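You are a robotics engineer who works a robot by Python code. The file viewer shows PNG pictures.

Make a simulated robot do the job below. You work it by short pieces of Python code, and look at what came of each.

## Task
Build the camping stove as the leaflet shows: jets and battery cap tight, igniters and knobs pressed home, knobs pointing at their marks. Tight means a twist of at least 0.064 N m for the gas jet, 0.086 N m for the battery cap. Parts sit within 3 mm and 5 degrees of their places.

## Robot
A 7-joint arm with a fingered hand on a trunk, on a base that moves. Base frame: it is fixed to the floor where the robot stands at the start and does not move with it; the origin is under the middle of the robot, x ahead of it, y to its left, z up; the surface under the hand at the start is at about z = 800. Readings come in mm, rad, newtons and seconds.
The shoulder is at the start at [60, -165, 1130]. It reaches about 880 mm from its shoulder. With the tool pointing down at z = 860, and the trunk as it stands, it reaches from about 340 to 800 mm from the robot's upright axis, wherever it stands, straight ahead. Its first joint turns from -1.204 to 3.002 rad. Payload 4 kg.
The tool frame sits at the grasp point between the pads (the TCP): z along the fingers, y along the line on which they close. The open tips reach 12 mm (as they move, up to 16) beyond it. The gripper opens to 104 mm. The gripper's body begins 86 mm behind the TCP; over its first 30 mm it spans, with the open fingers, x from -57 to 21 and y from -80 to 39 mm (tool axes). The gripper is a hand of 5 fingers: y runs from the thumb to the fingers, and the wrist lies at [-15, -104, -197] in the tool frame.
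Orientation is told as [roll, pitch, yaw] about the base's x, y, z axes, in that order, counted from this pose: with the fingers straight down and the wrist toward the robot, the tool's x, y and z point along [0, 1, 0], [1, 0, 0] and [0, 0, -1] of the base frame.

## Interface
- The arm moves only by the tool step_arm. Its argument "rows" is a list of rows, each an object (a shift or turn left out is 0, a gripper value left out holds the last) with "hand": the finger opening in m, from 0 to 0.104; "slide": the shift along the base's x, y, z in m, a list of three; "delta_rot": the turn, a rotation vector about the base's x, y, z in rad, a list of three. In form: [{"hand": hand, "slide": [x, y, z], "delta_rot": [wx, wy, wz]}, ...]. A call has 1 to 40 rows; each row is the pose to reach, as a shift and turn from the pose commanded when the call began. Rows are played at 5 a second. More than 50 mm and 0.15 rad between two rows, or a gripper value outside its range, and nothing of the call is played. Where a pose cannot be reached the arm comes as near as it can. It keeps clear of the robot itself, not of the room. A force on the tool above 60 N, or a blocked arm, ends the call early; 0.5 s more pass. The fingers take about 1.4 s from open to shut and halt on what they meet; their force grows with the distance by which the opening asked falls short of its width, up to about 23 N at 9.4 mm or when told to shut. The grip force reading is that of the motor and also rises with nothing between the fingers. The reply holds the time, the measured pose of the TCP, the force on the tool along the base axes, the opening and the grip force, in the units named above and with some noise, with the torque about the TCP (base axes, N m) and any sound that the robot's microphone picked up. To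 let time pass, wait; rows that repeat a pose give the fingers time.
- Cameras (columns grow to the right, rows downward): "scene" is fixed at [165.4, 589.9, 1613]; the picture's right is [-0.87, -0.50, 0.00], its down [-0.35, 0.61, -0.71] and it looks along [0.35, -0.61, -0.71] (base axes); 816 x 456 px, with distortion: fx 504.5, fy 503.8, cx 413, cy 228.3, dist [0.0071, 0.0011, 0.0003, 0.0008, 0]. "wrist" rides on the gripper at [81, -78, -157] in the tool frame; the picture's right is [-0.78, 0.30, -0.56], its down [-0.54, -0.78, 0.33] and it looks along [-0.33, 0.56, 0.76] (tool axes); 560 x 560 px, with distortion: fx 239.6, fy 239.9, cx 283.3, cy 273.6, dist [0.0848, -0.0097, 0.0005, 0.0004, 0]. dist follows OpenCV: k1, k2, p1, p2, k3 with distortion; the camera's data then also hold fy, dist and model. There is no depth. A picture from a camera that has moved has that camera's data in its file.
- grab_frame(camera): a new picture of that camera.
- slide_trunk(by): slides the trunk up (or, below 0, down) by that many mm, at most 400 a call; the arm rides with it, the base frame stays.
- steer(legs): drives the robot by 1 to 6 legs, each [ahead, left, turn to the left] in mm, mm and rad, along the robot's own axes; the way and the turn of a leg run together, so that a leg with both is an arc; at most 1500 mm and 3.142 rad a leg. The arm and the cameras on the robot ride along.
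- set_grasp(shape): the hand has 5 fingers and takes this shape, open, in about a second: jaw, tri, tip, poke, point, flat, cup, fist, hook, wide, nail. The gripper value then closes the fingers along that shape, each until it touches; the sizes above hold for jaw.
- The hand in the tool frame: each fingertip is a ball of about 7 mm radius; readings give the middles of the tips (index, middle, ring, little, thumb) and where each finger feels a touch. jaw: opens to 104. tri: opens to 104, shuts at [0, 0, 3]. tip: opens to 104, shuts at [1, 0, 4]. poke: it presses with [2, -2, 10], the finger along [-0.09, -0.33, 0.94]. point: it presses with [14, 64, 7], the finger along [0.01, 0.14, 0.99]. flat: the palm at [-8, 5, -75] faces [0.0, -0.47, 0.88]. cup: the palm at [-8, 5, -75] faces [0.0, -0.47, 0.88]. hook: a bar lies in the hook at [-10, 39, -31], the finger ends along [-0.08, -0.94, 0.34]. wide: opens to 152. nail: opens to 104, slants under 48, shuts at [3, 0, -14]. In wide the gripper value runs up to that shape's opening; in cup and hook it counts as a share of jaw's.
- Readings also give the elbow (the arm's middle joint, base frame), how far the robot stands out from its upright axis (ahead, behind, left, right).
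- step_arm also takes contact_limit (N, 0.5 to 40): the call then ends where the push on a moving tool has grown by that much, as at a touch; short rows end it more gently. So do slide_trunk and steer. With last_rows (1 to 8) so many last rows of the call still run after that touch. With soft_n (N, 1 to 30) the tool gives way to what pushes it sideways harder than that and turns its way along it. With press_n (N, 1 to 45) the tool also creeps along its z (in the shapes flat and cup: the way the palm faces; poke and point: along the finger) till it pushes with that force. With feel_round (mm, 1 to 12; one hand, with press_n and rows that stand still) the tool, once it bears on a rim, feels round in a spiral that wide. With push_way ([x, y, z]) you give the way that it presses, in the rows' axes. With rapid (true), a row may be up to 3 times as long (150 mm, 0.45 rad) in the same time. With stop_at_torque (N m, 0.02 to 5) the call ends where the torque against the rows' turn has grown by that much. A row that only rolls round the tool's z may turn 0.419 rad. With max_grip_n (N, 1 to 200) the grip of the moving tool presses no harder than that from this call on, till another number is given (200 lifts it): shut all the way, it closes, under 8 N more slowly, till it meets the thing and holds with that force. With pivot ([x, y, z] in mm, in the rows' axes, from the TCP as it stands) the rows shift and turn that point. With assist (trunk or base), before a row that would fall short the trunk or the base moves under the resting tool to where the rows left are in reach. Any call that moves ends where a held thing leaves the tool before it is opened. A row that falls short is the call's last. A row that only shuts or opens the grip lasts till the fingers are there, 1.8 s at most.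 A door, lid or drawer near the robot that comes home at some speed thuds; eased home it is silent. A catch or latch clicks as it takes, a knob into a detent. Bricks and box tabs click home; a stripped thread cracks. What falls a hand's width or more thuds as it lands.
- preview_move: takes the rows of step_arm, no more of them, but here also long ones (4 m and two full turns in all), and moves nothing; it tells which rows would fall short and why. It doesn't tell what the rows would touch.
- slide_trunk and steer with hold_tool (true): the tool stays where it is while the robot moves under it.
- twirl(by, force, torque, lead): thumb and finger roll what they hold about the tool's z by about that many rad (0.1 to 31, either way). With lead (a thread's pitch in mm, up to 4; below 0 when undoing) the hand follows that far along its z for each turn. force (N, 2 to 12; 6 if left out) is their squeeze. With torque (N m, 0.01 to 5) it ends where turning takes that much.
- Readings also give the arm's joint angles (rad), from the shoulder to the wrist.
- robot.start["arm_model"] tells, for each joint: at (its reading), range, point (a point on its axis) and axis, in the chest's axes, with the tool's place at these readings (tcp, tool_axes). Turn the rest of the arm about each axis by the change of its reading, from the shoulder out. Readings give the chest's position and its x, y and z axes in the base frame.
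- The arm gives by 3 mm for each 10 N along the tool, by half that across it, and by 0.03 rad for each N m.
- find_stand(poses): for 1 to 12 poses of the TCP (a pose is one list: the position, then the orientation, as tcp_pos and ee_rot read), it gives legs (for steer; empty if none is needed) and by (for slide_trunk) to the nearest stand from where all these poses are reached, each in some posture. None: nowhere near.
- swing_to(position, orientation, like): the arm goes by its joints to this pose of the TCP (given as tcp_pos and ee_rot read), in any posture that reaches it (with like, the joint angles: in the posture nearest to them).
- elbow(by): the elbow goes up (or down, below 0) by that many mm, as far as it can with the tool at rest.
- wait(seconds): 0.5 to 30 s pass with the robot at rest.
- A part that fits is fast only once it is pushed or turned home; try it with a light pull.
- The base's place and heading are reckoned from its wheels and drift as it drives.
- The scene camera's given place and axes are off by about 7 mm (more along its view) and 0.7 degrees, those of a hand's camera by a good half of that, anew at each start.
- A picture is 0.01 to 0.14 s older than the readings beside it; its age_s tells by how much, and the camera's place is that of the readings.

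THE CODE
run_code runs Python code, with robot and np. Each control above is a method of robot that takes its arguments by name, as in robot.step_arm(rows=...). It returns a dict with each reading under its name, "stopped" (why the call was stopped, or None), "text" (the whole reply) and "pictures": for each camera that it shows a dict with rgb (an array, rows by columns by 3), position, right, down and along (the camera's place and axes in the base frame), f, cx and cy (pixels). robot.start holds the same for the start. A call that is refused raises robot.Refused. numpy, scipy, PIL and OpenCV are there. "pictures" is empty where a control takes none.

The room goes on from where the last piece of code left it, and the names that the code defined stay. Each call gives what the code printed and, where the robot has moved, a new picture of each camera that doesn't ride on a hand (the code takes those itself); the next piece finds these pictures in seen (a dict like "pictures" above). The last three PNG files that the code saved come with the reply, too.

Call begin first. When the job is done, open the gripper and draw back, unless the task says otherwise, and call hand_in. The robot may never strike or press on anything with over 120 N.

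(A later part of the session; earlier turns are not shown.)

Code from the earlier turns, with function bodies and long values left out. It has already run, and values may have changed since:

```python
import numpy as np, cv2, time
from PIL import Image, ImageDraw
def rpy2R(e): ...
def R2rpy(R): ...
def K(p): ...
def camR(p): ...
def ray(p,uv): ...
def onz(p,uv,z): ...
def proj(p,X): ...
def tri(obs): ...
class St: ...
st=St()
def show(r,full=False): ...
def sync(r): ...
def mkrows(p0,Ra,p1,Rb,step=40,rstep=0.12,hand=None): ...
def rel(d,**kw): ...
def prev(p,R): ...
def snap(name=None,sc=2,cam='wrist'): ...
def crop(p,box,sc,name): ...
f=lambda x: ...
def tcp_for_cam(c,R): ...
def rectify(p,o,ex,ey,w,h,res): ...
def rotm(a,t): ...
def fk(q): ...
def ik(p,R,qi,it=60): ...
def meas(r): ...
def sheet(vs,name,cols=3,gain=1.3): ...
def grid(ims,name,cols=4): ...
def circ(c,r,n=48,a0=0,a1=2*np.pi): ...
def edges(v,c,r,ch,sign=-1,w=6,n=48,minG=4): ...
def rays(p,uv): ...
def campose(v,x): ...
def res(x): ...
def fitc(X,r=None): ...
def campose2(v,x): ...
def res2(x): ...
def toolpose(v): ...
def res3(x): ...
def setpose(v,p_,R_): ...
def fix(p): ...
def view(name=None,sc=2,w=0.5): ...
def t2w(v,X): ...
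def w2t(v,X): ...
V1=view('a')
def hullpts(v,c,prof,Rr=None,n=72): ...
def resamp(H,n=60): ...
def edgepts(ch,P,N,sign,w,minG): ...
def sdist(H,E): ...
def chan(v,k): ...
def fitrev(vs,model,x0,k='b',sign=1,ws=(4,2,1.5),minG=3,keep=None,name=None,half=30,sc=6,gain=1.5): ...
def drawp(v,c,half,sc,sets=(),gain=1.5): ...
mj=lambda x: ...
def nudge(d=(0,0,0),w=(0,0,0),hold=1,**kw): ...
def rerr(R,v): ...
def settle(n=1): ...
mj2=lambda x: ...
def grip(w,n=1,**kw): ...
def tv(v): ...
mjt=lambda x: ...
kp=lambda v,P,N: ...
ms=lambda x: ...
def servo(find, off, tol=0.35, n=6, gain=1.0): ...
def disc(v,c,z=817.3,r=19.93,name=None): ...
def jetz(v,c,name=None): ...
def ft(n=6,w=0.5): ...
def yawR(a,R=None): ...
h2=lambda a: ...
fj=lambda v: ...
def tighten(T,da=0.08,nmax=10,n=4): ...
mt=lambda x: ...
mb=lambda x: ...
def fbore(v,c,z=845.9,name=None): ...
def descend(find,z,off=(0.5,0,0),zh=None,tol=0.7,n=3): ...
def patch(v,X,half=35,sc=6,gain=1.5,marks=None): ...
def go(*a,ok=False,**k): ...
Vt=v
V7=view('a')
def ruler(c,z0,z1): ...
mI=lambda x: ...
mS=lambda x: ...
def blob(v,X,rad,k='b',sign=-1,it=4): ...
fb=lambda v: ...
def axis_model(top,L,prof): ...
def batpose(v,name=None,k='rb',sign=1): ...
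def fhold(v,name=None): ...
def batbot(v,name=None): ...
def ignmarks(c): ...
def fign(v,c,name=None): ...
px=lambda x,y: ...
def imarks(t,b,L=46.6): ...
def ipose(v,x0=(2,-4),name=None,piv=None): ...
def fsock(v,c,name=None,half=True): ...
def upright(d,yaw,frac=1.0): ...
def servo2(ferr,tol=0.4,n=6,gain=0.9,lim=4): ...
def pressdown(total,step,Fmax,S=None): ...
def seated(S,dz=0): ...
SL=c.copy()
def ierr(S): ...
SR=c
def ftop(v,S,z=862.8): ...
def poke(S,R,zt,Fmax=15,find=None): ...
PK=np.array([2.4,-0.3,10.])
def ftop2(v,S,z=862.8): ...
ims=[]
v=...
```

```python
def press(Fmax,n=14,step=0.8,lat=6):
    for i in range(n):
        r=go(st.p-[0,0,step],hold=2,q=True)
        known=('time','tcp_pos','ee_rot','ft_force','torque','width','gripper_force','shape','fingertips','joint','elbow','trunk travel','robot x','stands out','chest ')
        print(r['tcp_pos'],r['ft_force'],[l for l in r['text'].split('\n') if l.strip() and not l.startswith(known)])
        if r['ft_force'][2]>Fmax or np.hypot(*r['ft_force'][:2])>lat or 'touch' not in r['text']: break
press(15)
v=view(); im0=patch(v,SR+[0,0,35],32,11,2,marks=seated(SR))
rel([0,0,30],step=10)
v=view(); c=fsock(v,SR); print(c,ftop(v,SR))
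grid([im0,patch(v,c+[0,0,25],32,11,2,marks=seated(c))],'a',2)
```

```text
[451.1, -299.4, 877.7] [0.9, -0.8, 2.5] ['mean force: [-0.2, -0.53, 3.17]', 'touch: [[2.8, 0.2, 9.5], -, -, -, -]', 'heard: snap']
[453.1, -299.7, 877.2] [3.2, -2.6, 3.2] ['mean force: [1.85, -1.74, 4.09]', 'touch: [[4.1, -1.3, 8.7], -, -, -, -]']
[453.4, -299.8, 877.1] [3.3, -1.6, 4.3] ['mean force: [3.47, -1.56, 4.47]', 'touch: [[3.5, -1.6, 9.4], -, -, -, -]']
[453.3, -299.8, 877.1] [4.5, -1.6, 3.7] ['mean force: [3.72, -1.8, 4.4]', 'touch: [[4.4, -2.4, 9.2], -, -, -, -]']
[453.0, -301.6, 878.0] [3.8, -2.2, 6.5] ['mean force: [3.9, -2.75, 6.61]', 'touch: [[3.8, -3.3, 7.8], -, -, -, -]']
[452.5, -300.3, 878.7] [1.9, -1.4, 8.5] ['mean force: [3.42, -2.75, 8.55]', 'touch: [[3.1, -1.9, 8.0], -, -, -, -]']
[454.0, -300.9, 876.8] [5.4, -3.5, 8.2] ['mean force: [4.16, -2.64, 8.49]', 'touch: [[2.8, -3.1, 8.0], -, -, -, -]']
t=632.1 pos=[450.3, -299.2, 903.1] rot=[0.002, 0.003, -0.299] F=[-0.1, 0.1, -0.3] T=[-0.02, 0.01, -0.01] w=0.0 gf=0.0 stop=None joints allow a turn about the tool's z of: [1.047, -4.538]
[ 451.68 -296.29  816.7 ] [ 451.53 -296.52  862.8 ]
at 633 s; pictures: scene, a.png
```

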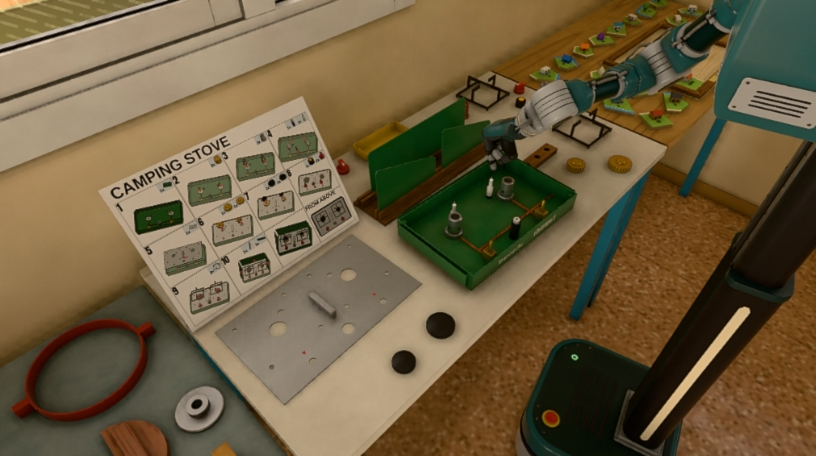

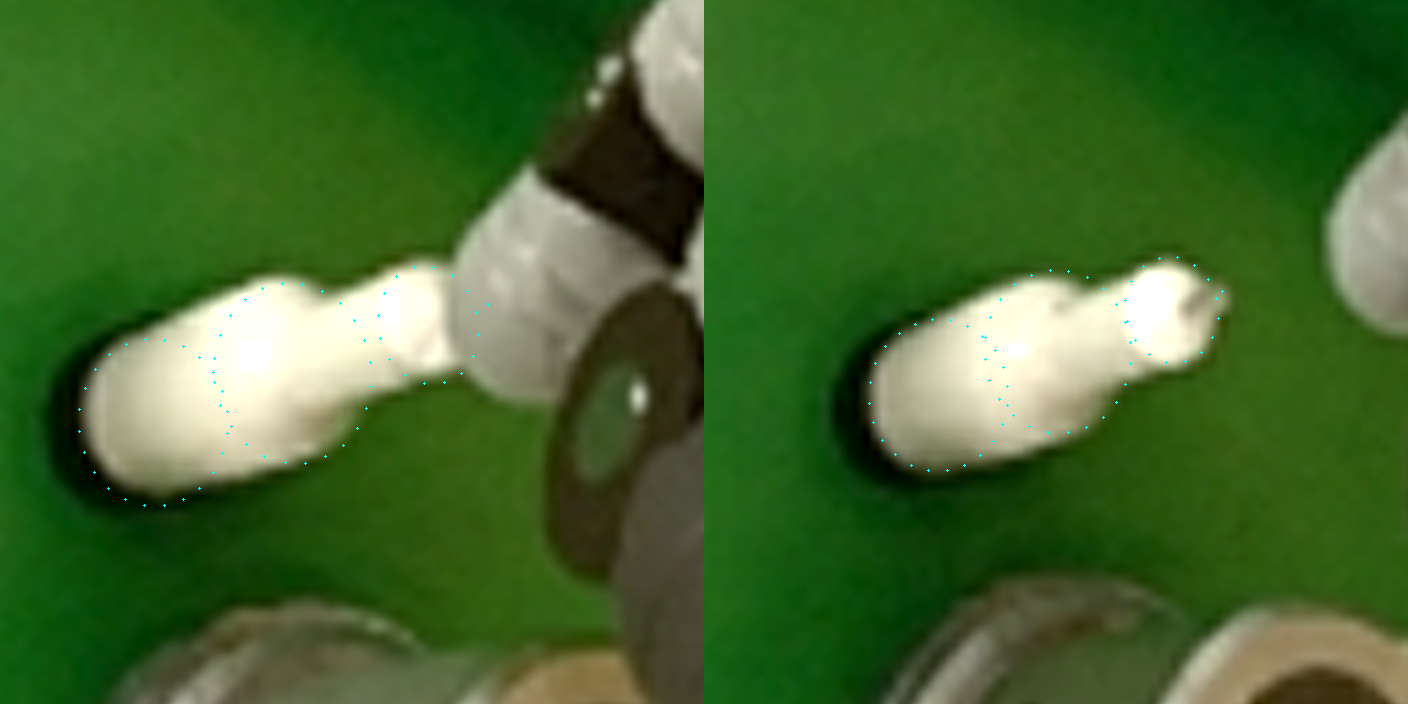

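```python
_robot=robot
class RW:
    def __getattr__(s,k):
        a=getattr(_robot,k)
        if not callable(a) or isinstance(a,type): return a
        def f(*x,**kw):
            r=a(*x,**kw)
            for l in r.get('text','').split('\n'):
                if l.startswith('heard'): print('>>>',k,r.get('time'),l)
            return r
        return f
robot=RW()
R=rpy2R([0,0,0.3])
go(np.r_[SL[:2]-(R@PK)[:2],910],R); settle()
go(np.r_[st.p[:2],891],step=10,contact_limit=3)
servo(lambda v:ftop(v,SL),PK,tol=0.5,n=5)
r=rel([0,0,-15],step=1.2,contact_limit=2)
press(6)
v=view(); im0=patch(v,SL+[0,0,35],32,11,2,marks=seated(SL))
rel([0,0,30],step=10)
v=view(); c=fsock(v,SL); print(c,ftop(v,SL))
grid([im0,patch(v,c+[0,0,25],32,11,2,marks=seated(c))],'a',2)
```

```text
t=634.3 pos=[489.5, -179.0, 908.0] rot=[-0.001, 0.003, 0.304] F=[0.3, -0.5, -0.6] T=[-0.02, -0.02, 0.02] w=0.0 gf=0.1 stop=None joints allow a turn about the tool's z of: [1.571, -3.491]
t=636.5 pos=[488.2, -178.2, 893.5] rot=[-0.001, 0.001, 0.304] F=[0.3, -0.2, 0.1] T=[0.0, -0.01, 0.04] w=0.0 gf=0.1 stop=None joints allow a turn about the tool's z of: [1.571, -3.491]
servo 0 [ 488.95 -175.56  862.8 ] err [0.69 0.52] z 892.1 rot [ 0.92 -1.18 -1.79]
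servo 1 [ 488.54 -175.92  862.8 ] err [0.35 0.58] z 893.2 rot [ 1.17 -1.65 -2.73]
servo 2 [ 490.83 -175.84  862.8 ] err [ 0.46 -0.38] z 893.0 rot [ 0.88 -1.39 -3.09]
servo 3 [ 489.13 -176.36  862.8 ] err [-0.33 -0.13] z 893.5 rot [ 0.8  -1.07 -3.42]
t=643.6 pos=[490.8, -177.8, 879.3] rot=[-0.001, 0.001, 0.303] F=[0.5, 1.3, 1.1] T=[0.03, 0.01, 0.0] w=0.0 gf=0.0 stop=stopped in row 13: the force on the tool changed by as much as was asked; the commanded pose now lies on the row's line, as far along as the tool got touch: [[3.1, -1.1, 8.9], -, -, -, -] | joints allow a turn about the tool's z of: [1.571, -3.316] | stopped in row 13: the force on the tool changed by as much as was asked; the commanded pose now lies on the row's line, as far along as the tool got
[490.9, -177.9, 879.2] [-0.1, 0.1, 0.1] ['mean force: [0.16, -0.16, 0.98]', 'touch: [[3.2, 0.0, 8.4], -, -, -, -]']
[491.0, -178.4, 877.6] [1.0, -0.2, 2.2] ['mean force: [1.0, 0.0, 2.42]', 'touch: [[2.4, -1.9, 8.0], -, -, -, -]']
[490.8, -178.4, 877.7] [-0.7, 0.2, 4.0] ['mean force: [0.18, -0.11, 3.11]', 'touch: [[2.2, -1.1, 7.9], -, -, -, -]']
[491.1, -179.0, 876.7] [1.7, -0.1, 1.2] ['mean force: [1.53, -0.06, 1.91]', 'touch: [[4.3, -0.3, 7.1], -, -, -, -]']
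[491.2, -178.9, 877.6] [1.9, -1.9, 5.7] ['mean force: [3.19, -1.2, 3.07]', 'touch: [[2.9, -0.8, 8.3], -, -, -, -]']
[491.3, -178.5, 877.7] [0.2, -2.1, 7.9] ['mean force: [1.54, -1.75, 7.64]', 'touch: [[2.7, -1.4, 7.5], -, -, -, -]']
t=651.7 pos=[489.8, -179.9, 905.4] rot=[-0.001, -0.002, 0.302] F=[0.1, -0.4, 0.0] T=[0.0, 0.0, 0.02] w=0.0 gf=0.1 stop=None joints allow a turn about the tool's z of: [1.571, -3.491]
[ 489.4  -175.91  816.7 ] [ 489.37 -176.43  862.8 ]
at 652 s; pictures: scene, a.png
```

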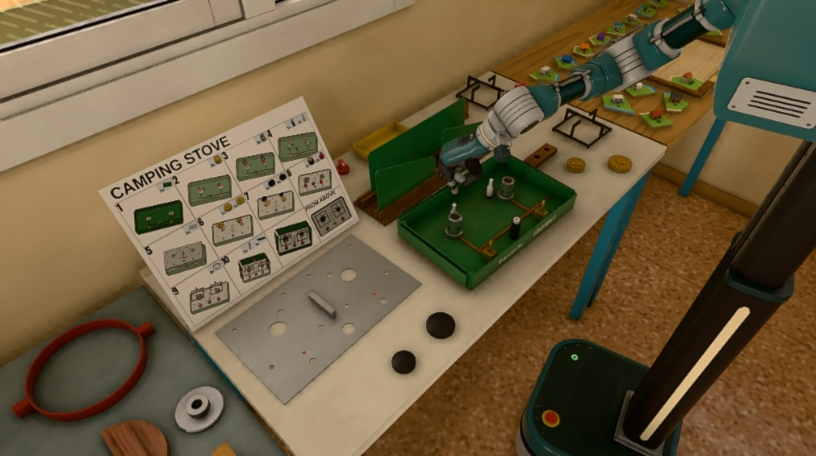

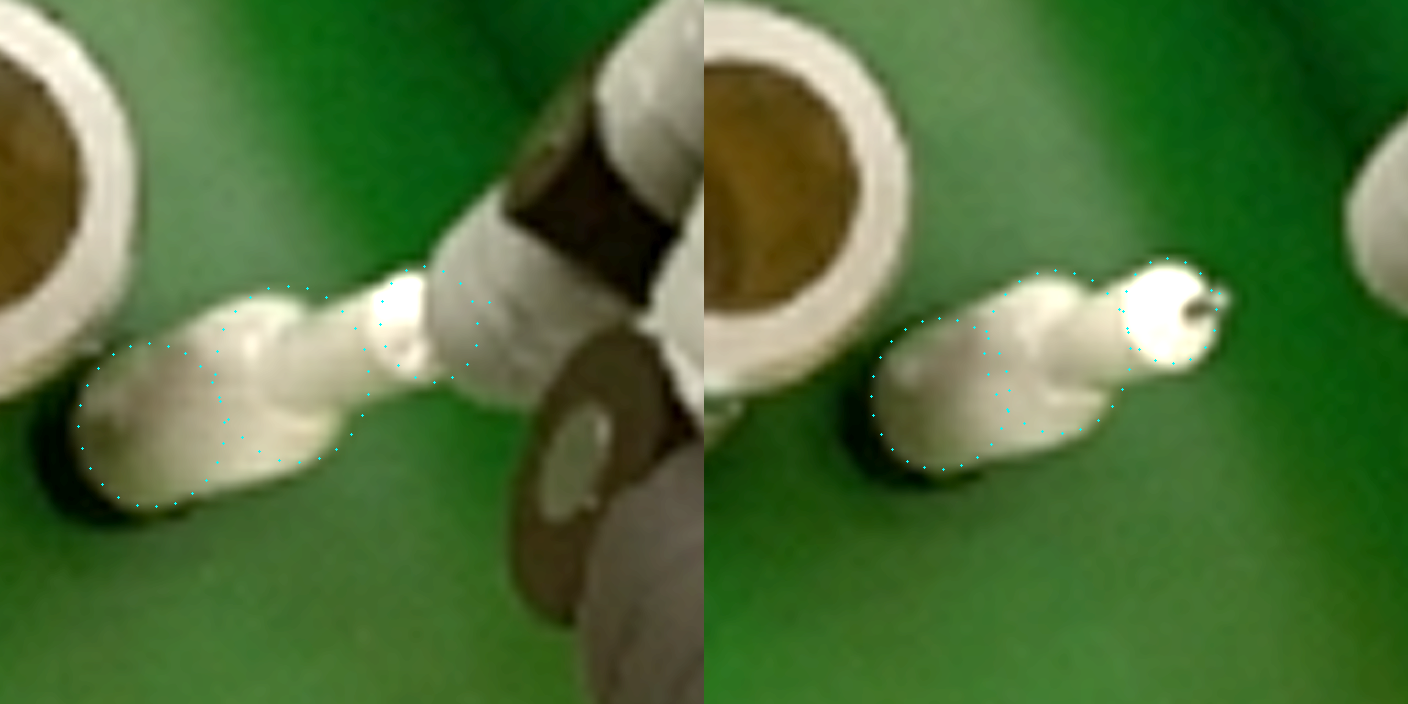

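```python
SL=np.array([489.1,-176.2,816.7])
rel([0,0,25])
r=robot.set_grasp(shape='tip'); grip(22,2)
go(np.r_[SL[:2],895],rpy2R([0,0,0.5])); settle()
Vp=descend(lambda v:ftop(v,SL),859,off=(1.3,-0.5,0),zh=885,tol=0.7)
grip(0,2,max_grip_n=3.5)
for i in range(4):
    r=go(st.p+[0,0,1.5],hold=3,q=True,ok=True); print(r['tcp_pos'],[l for l in r['text'].split('\n') if l.startswith(('mean','touch'))])
grip(22)
rel([0,0,35],step=10)
v=view(); c=fsock(v,SL); print(c,ftop(v,SL))
grid([patch(v,c+[0,0,25],32,11,2,marks=seated(c))],'a',1)
```

```text
t=652.8 pos=[490.3, -180.4, 930.6] rot=[0.0, -0.001, 0.302] F=[-0.7, 1.2, 0.5] T=[-0.03, 0.05, -0.05] w=0.0 gf=0.0 stop=None joints allow a turn about the tool's z of: [1.396, -3.665]
t=656.2 pos=[490.6, -180.3, 930.5] rot=[0.0, 0.001, 0.302] F=[-0.4, -0.4, 0.0] T=[0.02, 0.01, -0.02] w=21.1 gf=0.1 stop=None mean force: [0.14, -0.09, -0.01] | joints allow a turn about the tool's z of: [1.396, -3.665]
t=657.0 pos=[490.7, -178.0, 894.4] rot=[0.001, -0.006, 0.497] F=[-0.3, -0.6, 0.0] T=[0.02, 0.01, 0.01] w=21.1 gf=0.0 stop=None joints allow a turn about the tool's z of: [1.745, -3.316]
t=658.7 pos=[488.0, -176.2, 885.5] rot=[0.0, 0.001, 0.506] F=[-0.5, -0.4, -0.3] T=[0.01, -0.02, 0.0] w=21.1 gf=0.1 stop=None joints allow a turn about the tool's z of: [1.745, -3.316]
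servo 0 [ 489.42 -176.19  862.8 ] err [ 2.19 -1.45] z 885.6 rot [-0.4  -1.23 -5.08]
servo 1 [ 488.56 -176.27  862.8 ] err [-0.47  0.63] z 885.8 rot [-0.5  -1.26 -5.57]
servo 2 [ 488.78 -175.85  862.8 ] err [ 0.33 -0.44] z 885.8 rot [-1.04 -1.57 -5.45]
t=663.2 pos=[488.5, -177.3, 859.4] rot=[0.0, 0.001, 0.506] F=[-0.5, 0.1, 0.8] T=[0.0, -0.01, 0.01] w=21.1 gf=0.1 stop=None joints allow a turn about the tool's z of: [1.745, -2.443]
servo 0 [ 488.46 -176.72  862.8 ] err [ 1.01 -0.52] z 859.5 rot [-0.47 -2.07 -4.68]
servo 1 [ 488.69 -175.45  862.8 ] err [-0.36  0.54] z 858.6 rot [-0.75 -1.99 -4.41]
t=666.2 pos=[489.9, -177.5, 858.5] rot=[0.0, 0.001, 0.506] F=[0.4, -0.1, 0.2] T=[-0.01, -0.02, -0.02] w=2.6 gf=4.0 stop=None mean force: [0.13, -0.4, 0.18] | touch: [[2.0, 4.4, 4.0], -, -, -, [2.4, -4.5, 3.5]] | joints allow a turn about the tool's z of: [1.745, -2.443]
[489.8, -178.1, 859.9] ['mean force: [-0.58, -0.46, -2.03]', 'touch: [[2.1, 3.9, 4.6], -, -, -, [1.9, -4.4, 3.4]]']
[490.8, -176.9, 860.5] ['mean force: [-0.72, -0.44, -3.03]', 'touch: [[2.4, 3.7, 4.4], -, -, -, [1.9, -4.5, 3.3]]']
[491.0, -177.2, 862.1] ['mean force: [-0.69, -1.28, -2.97]', 'touch: [[2.2, 3.7, 4.3], -, -, -, [0.7, -3.8, 4.2]]']
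[490.3, -177.4, 864.1] ['mean force: [-1.12, -0.95, -3.47]', 'touch: [[1.9, 3.3, 4.2], -, -, -, [1.1, -4.3, 4.3]]']
t=671.4 pos=[491.4, -178.3, 864.1] rot=[0.0, 0.001, 0.506] F=[-0.3, 0.1, 0.3] T=[0.01, 0.01, -0.03] w=23.6 gf=0.0 stop=None mean force: [-0.38, -0.2, -0.71] | joints allow a turn about the tool's z of: [1.745, -2.443]
t=672.6 pos=[489.3, -177.3, 899.2] rot=[0.0, 0.001, 0.506] F=[0.6, -0.4, 0.1] T=[0.0, -0.03, -0.02] w=23.6 gf=0.1 stop=None joints allow a turn about the tool's z of: [1.745, -3.316]
[ 488.4  -175.77  816.7 ] [ 488.6  -175.94  862.8 ]
at 673 s; pictures: scene, a.png
```

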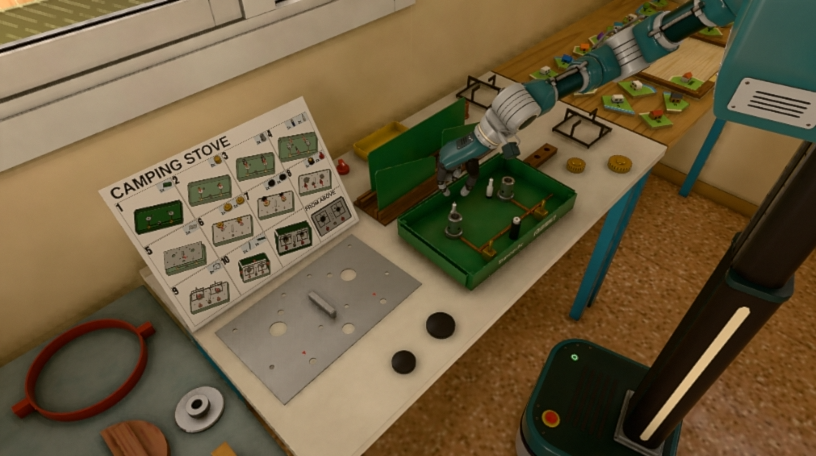

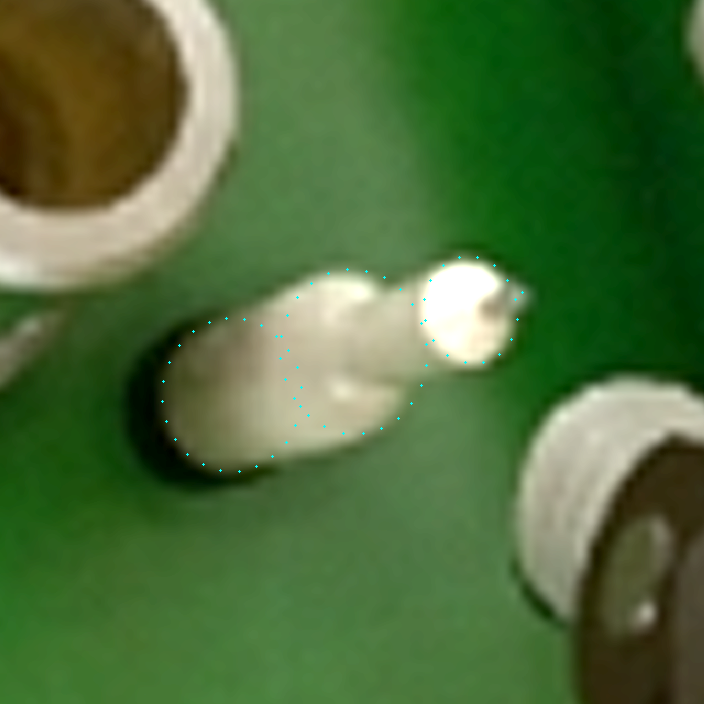

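```python
rel([0,0,60])
go([470,-260,990],rpy2R([0,0,1.27]),hand=10)
VA=view('a')
go([440,-330,1000],rpy2R([-0.25,0.25,0.3]))
VB=view('b')
go([450,-200,990],rpy2R([0,0.2,0.3]))
VC=view('c')
```

```text
t=674.0 pos=[488.1, -178.1, 961.4] rot=[0.0, 0.0, 0.506] F=[0.2, 0.3, -0.3] T=[0.0, 0.04, 0.01] w=23.6 gf=0.0 stop=None joints allow a turn about the tool's z of: [1.396, -3.491]
t=675.7 pos=[470.1, -260.7, 991.5] rot=[0.0, -0.003, 1.275] F=[0.5, -0.1, 1.1] T=[-0.01, 0.02, -0.01] w=7.2 gf=0.1 stop=None joints allow a turn about the tool's z of: [1.92, -2.967]
t=678.5 pos=[440.9, -330.9, 1000.8] rot=[-0.245, 0.252, 0.298] F=[-0.3, 0.0, -0.2] T=[0.04, -0.04, 0.0] w=7.2 gf=0.1 stop=None joints allow a turn about the tool's z of: [1.92, -3.84]
t=680.3 pos=[452.3, -201.6, 991.4] rot=[0.006, 0.21, 0.298] F=[-0.2, 0.3, -1.2] T=[0.0, -0.03, 0.01] w=7.2 gf=0.0 stop=None joints allow a turn about the tool's z of: [2.094, -3.665]
at 681 s; pictures: scene, a.png, b.png, c.png
```

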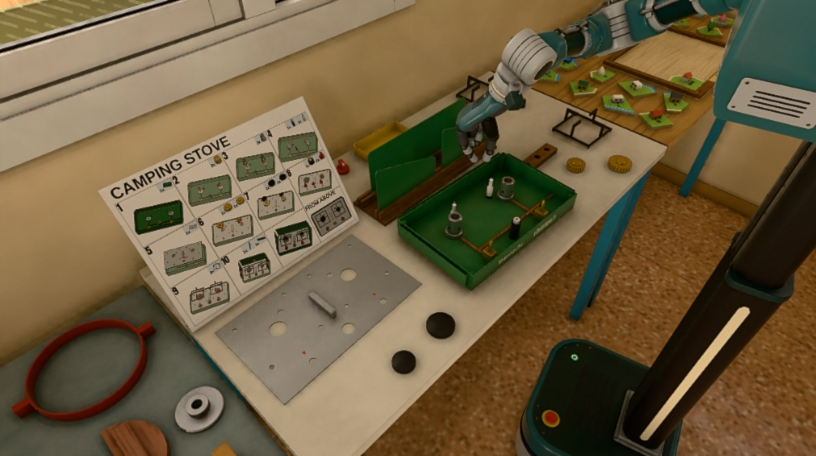

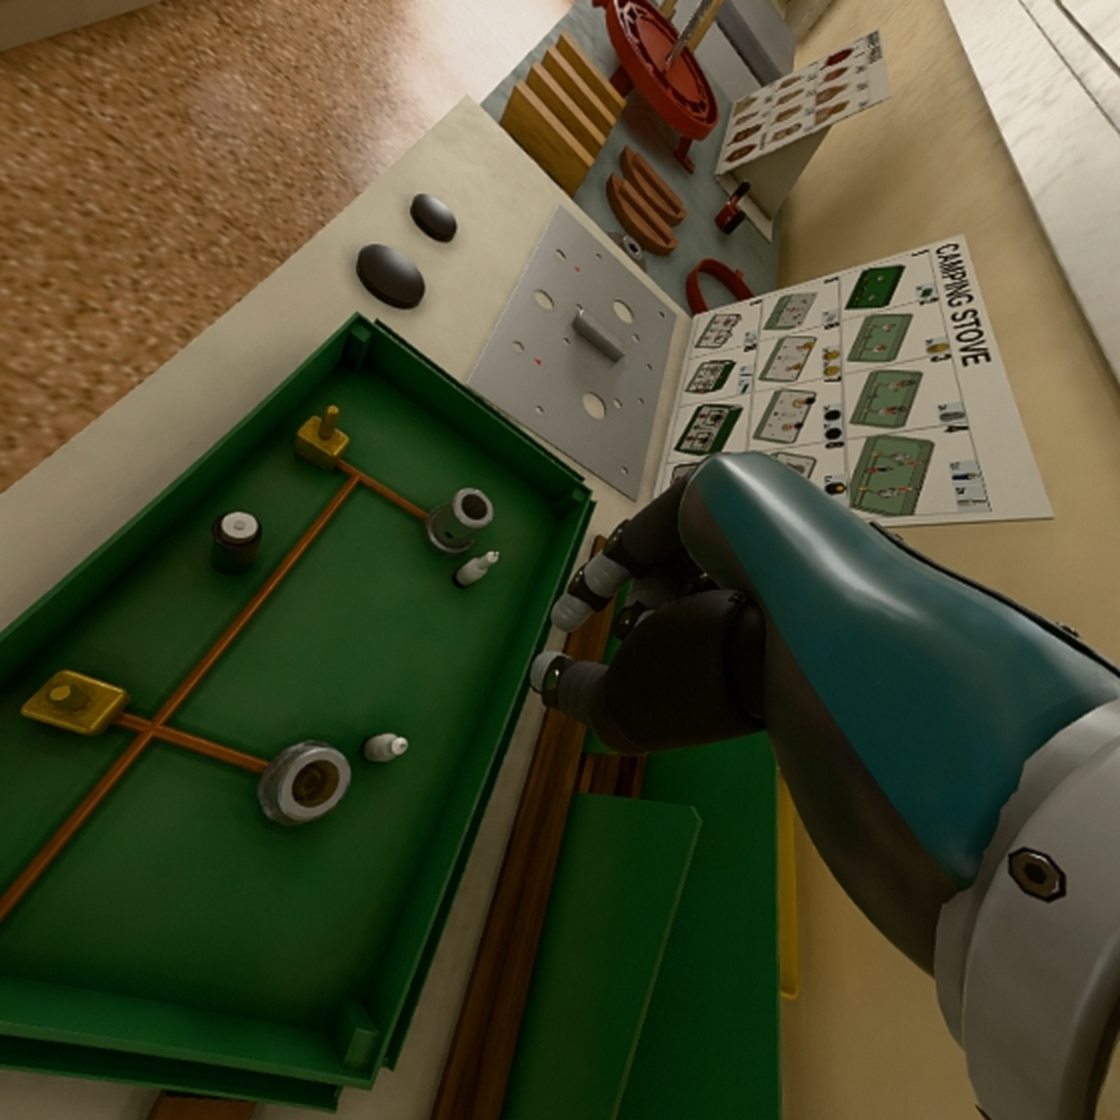

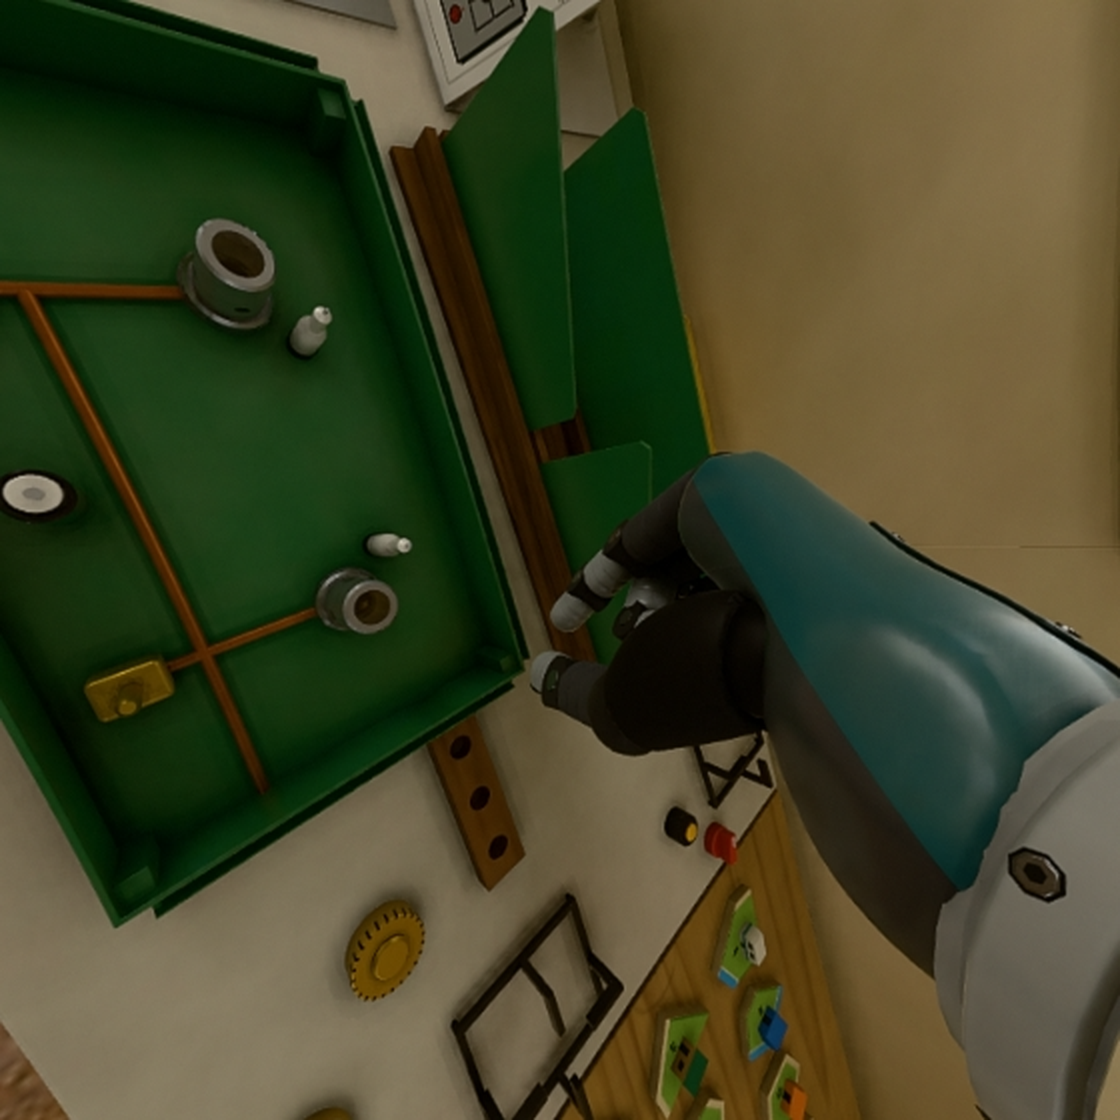

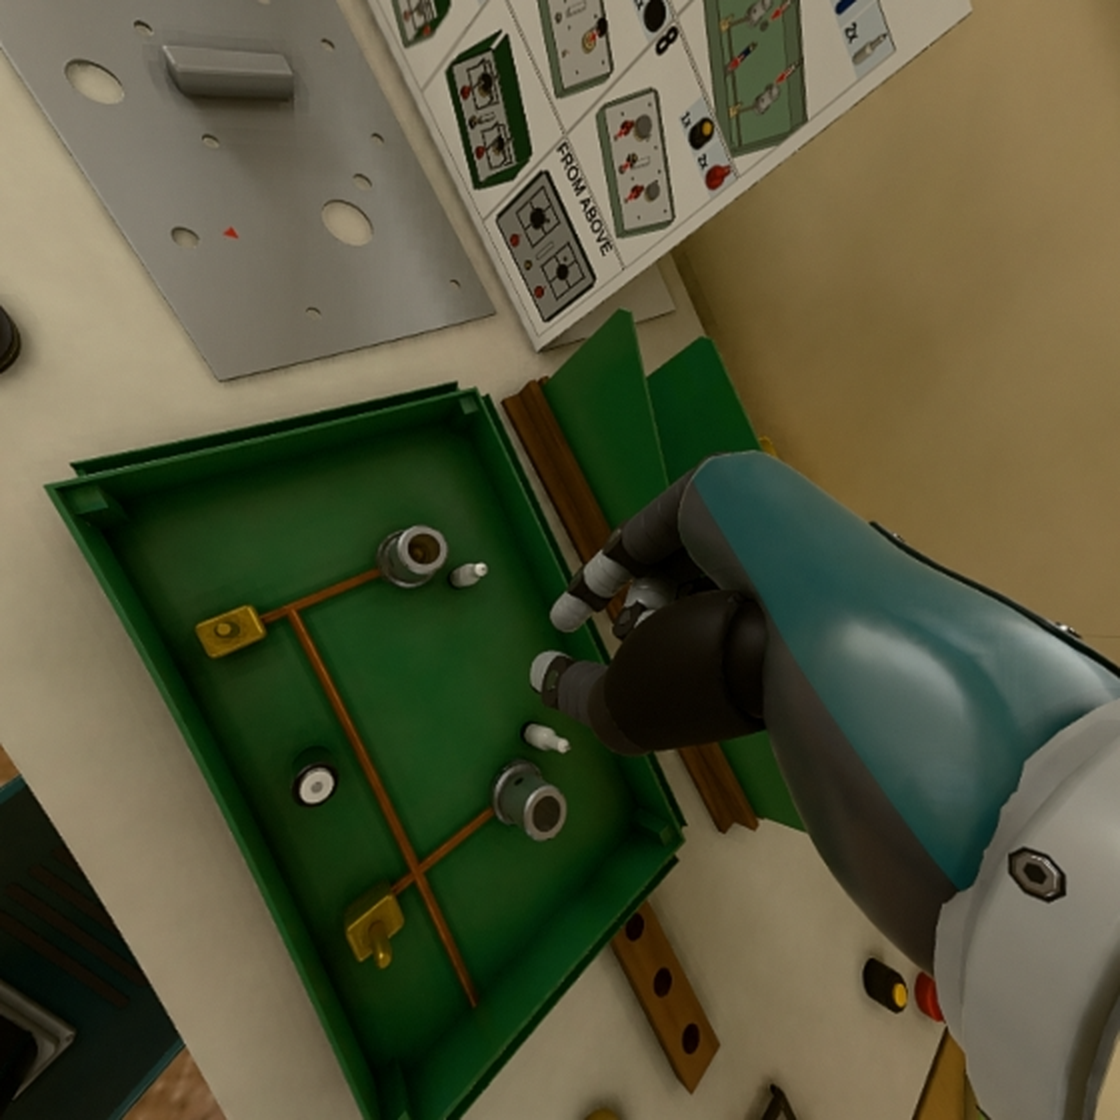

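```python
TYAW=-0.300
TO=np.array([444.7,-227.8,0])
def mkframe(yaw):
    return np.array([[np.cos(yaw),np.sin(yaw),0],[-np.sin(yaw),np.cos(yaw),0],[0,0,1]])
TM=mkframe(TYAW)
w2T=lambda X:(np.array(X,float)-TO)@TM.T
T2w=lambda X:np.array(X,float)@TM+TO
for nm,obs in dict(FL=[(VA,(358,313)),(VC,(45,485))],BL=[(VA,(587,483)),(VC,(474,389)),(VB,(345,80))],BR=[(VA,(373,1088)),(VB,(524,669)),(VC,(684,843))],FR=[(VB,(115,926)),(V1,(320,562))],
   stemL=[(VA,(333,410)),(VC,(223,629)),(Vt,(327,227))],stemR=[(VA,(59,694)),(VB,(126,708)),(VC,(383,962)),(V7,(44,278)),(Vt,(236,625))],
   postBL=[(VB,(331,104)),(VC,(468,405)),(VA,(578,493))],postFR=[(VB,(135,886)),(V1,(343,508))],slotL=[(VB,(316,58)),(VC,(456,383))],slotLf=[(VC,(71,464)),(VA,(378,319))]).items():
    X,e_=tri([(v,h2(u)) for v,u in obs]); print(nm,X,w2T(X),np.array(e_))
def topview(v,z,n0,n1,l0,l1,res=0.25,gain=2.5,g=10,M=None,O=None):
    M=TM if M is None else M; O=TO if O is None else O
    o=np.array([n1,l1,z])@M+O
    im=rectify(v,o,-M[1],-M[0],l1-l0,n1-n0,res); im=np.clip(255*(im/255.*gain)**0.8,0,255).astype(np.uint8)
    if g:
        for n_ in np.arange(np.ceil(n0/g)*g,n1+.1,g):
            for l in np.arange(np.ceil(l0/g)*g,l1+.1,g):
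                cv2.circle(im,(int(round((l1-l)/res)),int(round((n1-n_)/res))),2 if (n_%50==0 and l%50==0) else 1,(255,0,255) if (n_%50==0 and l%50==0) else (0,255,255),-1)
    return im
Image.fromarray(topview(VC,852,-140,100,-200,200)).save('a.png')
Image.fromarray(topview(VB,852,-140,100,-200,200)).save('b.png')
```

```text
FL [371.05 -17.75 853.02] [-132.44  178.9   853.02] [0.05 0.09]
BL [568.25 -85.9  865.29] [ 76.1  172.07 865.29] [2.02 1.14 4.8 ]
BR [ 472.59 -423.07  854.04] [  84.35 -178.31  854.04] [1.28 0.77 1.19]
FR [ 257.41 -365.37  834.36] [-138.27 -186.77  834.36] [3.59 3.08]
stemL [ 373.88 -111.34  864.28] [-102.07   90.33  864.28] [0.39 0.16 0.52]
stemR [ 320.36 -283.9   864.4 ] [-102.21  -90.34  864.4 ] [0.39 0.56 0.65 0.25 1.06]
postBL [565.52 -88.72 851.47] [ 74.32 168.58 851.47] [1.32 0.3  0.36]
postFR [ 275.12 -353.39  846.36] [-124.89 -170.1   846.36] [1.16 1.  ]
slotL [568.17 -73.26 854.87] [ 72.28 184.13 854.87] [0.89 0.64]
slotLf [383.53 -14.94 853.97] [-121.35  185.28  853.97] [0.29 0.16]
at 681 s; pictures: a.png, b.png
```

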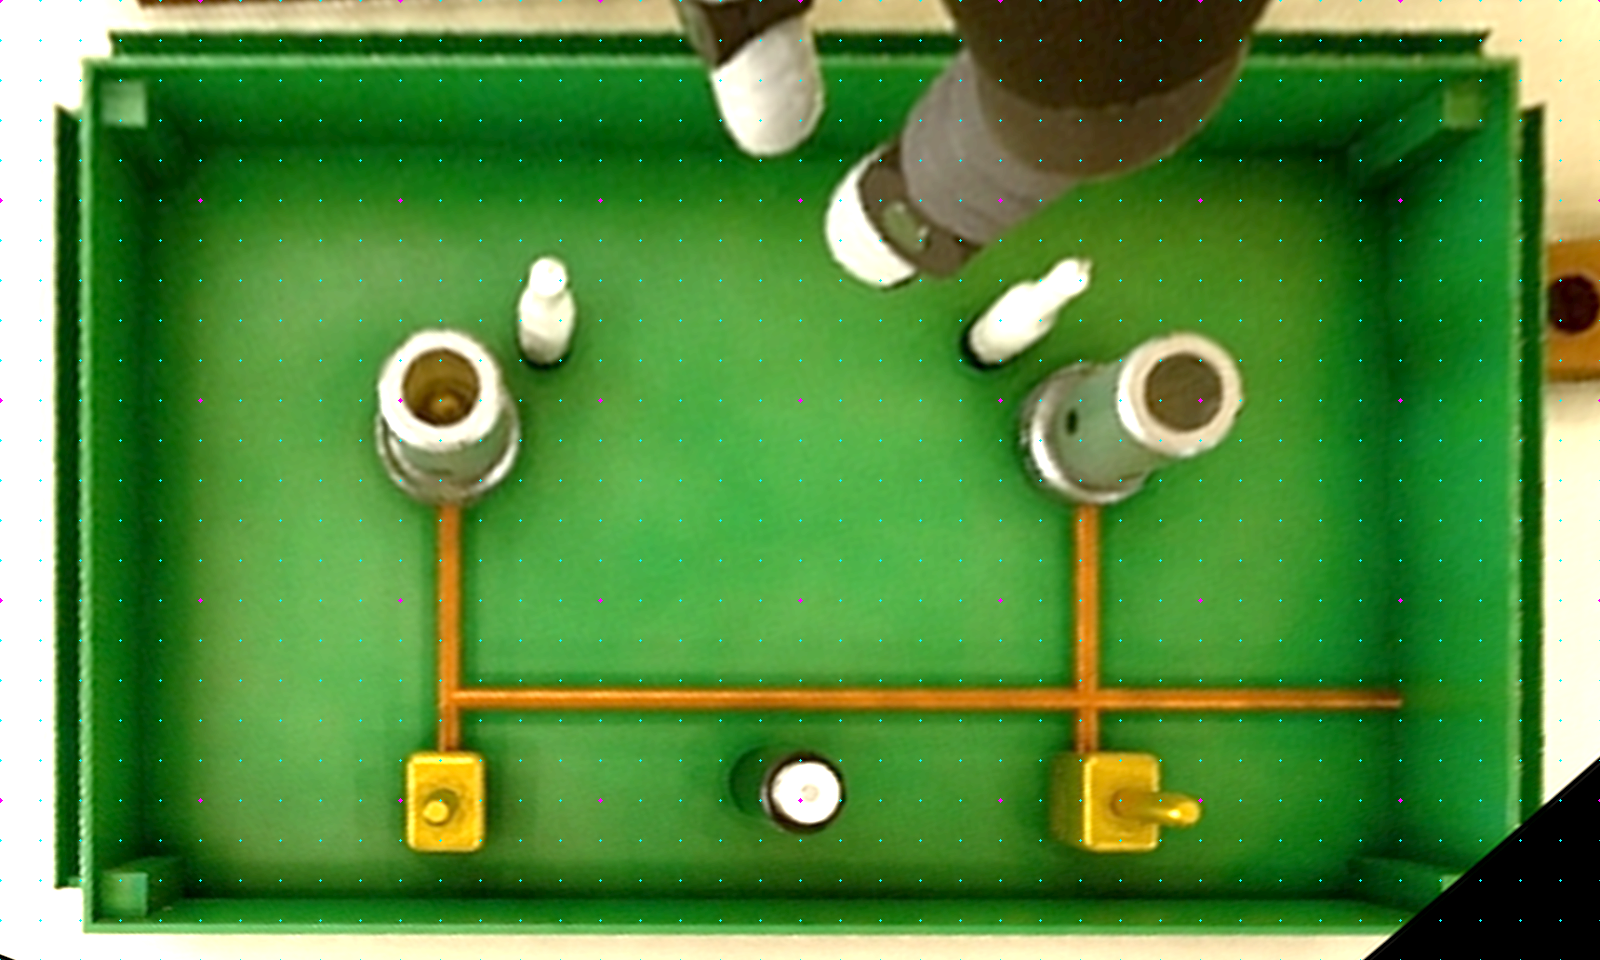

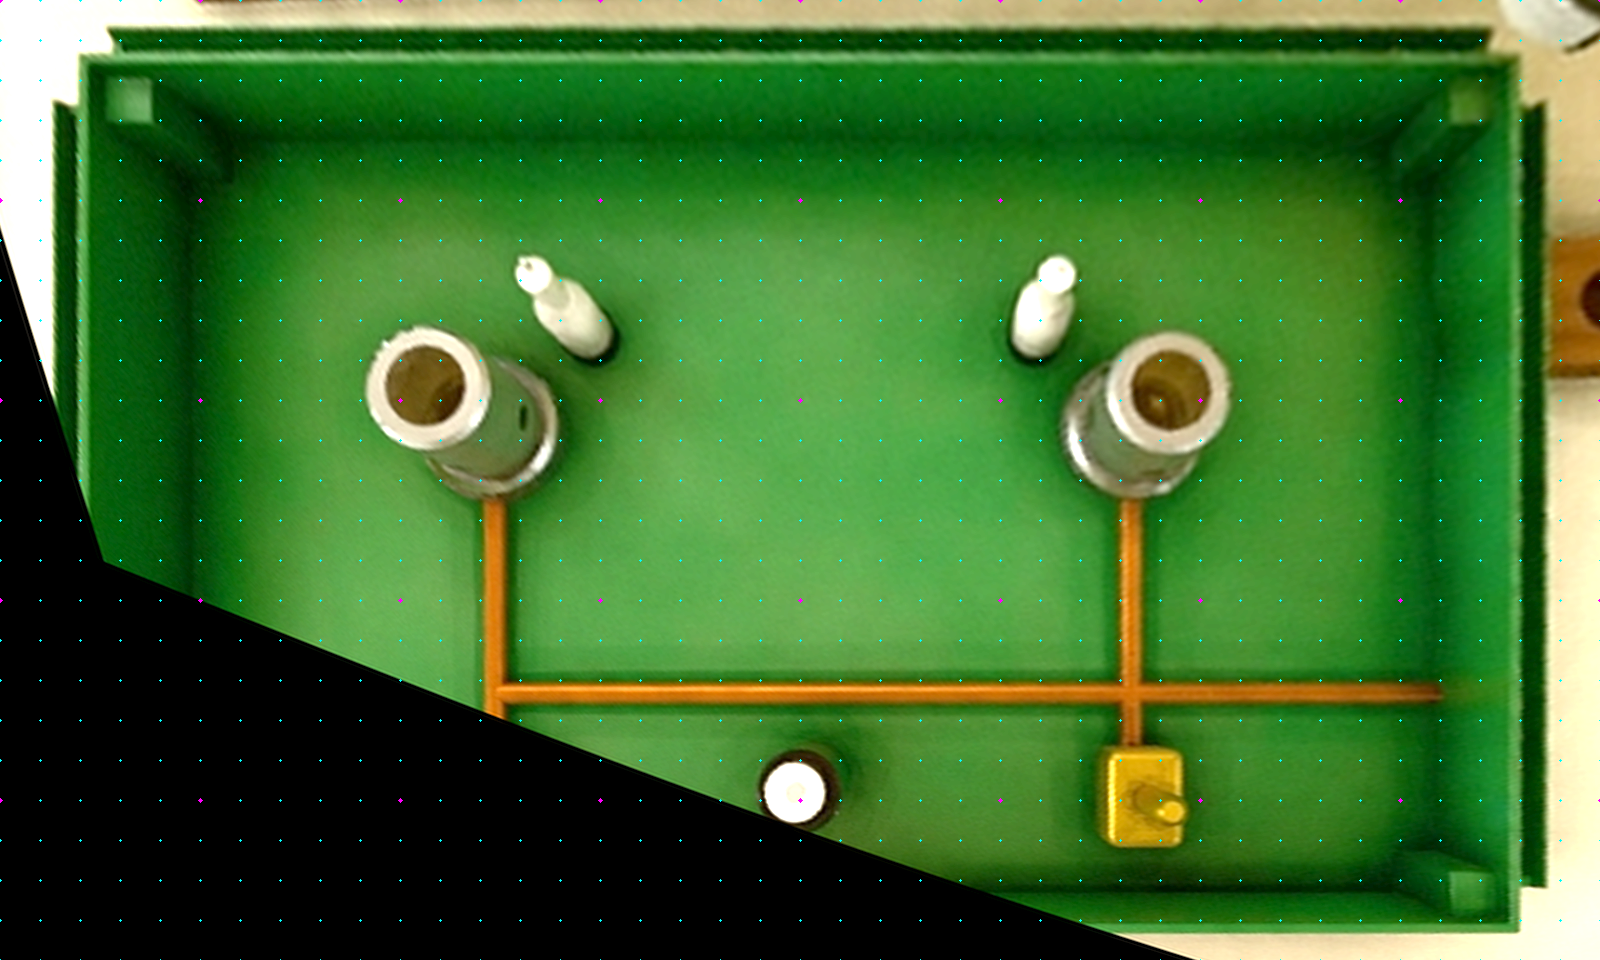

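```python
go([440,-230,1020],rpy2R([0,0,0.9]))
r=robot.steer(legs=[[0,130,0],[50,125,0]]); show(r); sync(r); print(r['robot x, y, heading'])
r=robot.slide_trunk(by=-60);sync(r)
r=robot.set_grasp(shape='jaw')
R=rpy2R([0,0,1.29])
prev([610,165,815],R)
go([590,120,980],R,hand=50)
VD=view('a'); print(st.last['joint angles'],st.last['fingertips'])
go([560,150,990],rpy2R([0,0.2,0.4]))
VE=view('b')
```

```text
t=682.5 pos=[441.1, -230.4, 1019.6] rot=[0.0, 0.003, 0.904] F=[-0.5, -0.9, -0.5] T=[0.01, 0.03, 0.03] w=7.2 gf=0.0 stop=None joints allow a turn about the tool's z of: [1.222, -3.491]
t=685.3 pos=[489.4, 22.7, 1020.0] rot=[0.0, 0.002, 0.901] F=[-0.6, 0.7, 0.2] T=[-0.01, 0.01, -0.06] w=7.2 gf=0.0 stop=None 
[55.3, 4.3, -0.008]
every row is in reach
fingertips at the last pose, as now bent (base frame): [[619.0, 219.0, 809.0], [636.0, 212.0, 809.0], [653.0, 210.0, 812.0], [665.0, 200.0, 828.0], [594.0, 109.0, 811.0]]
t=689.4 pos=[588.8, 120.7, 976.4] rot=[-0.001, -0.004, 1.294] F=[1.2, -0.9, 0.1] T=[-0.02, -0.02, 0.0] w=49.8 gf=0.0 stop=None joints allow a turn about the tool's z of: [3.316, -1.745]
[1.103, 0.339, -1.302, 1.503, 1.271, -0.998, -0.25] [[6.5, 32.1, 3.6], [-10.3, 31.9, 4.2], [-27.0, 33.0, -0.3], [-42.7, 35.1, -12.0], [0.1, -32.6, 2.4]]
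t=692.7 pos=[559.7, 150.5, 986.1] rot=[0.0, 0.202, 0.402] F=[0.7, 0.3, -0.2] T=[-0.02, -0.02, 0.04] w=49.8 gf=0.0 stop=None joints allow a turn about the tool's z of: [1.745, -2.094]
at 693 s; pictures: scene, a.png, b.png
```

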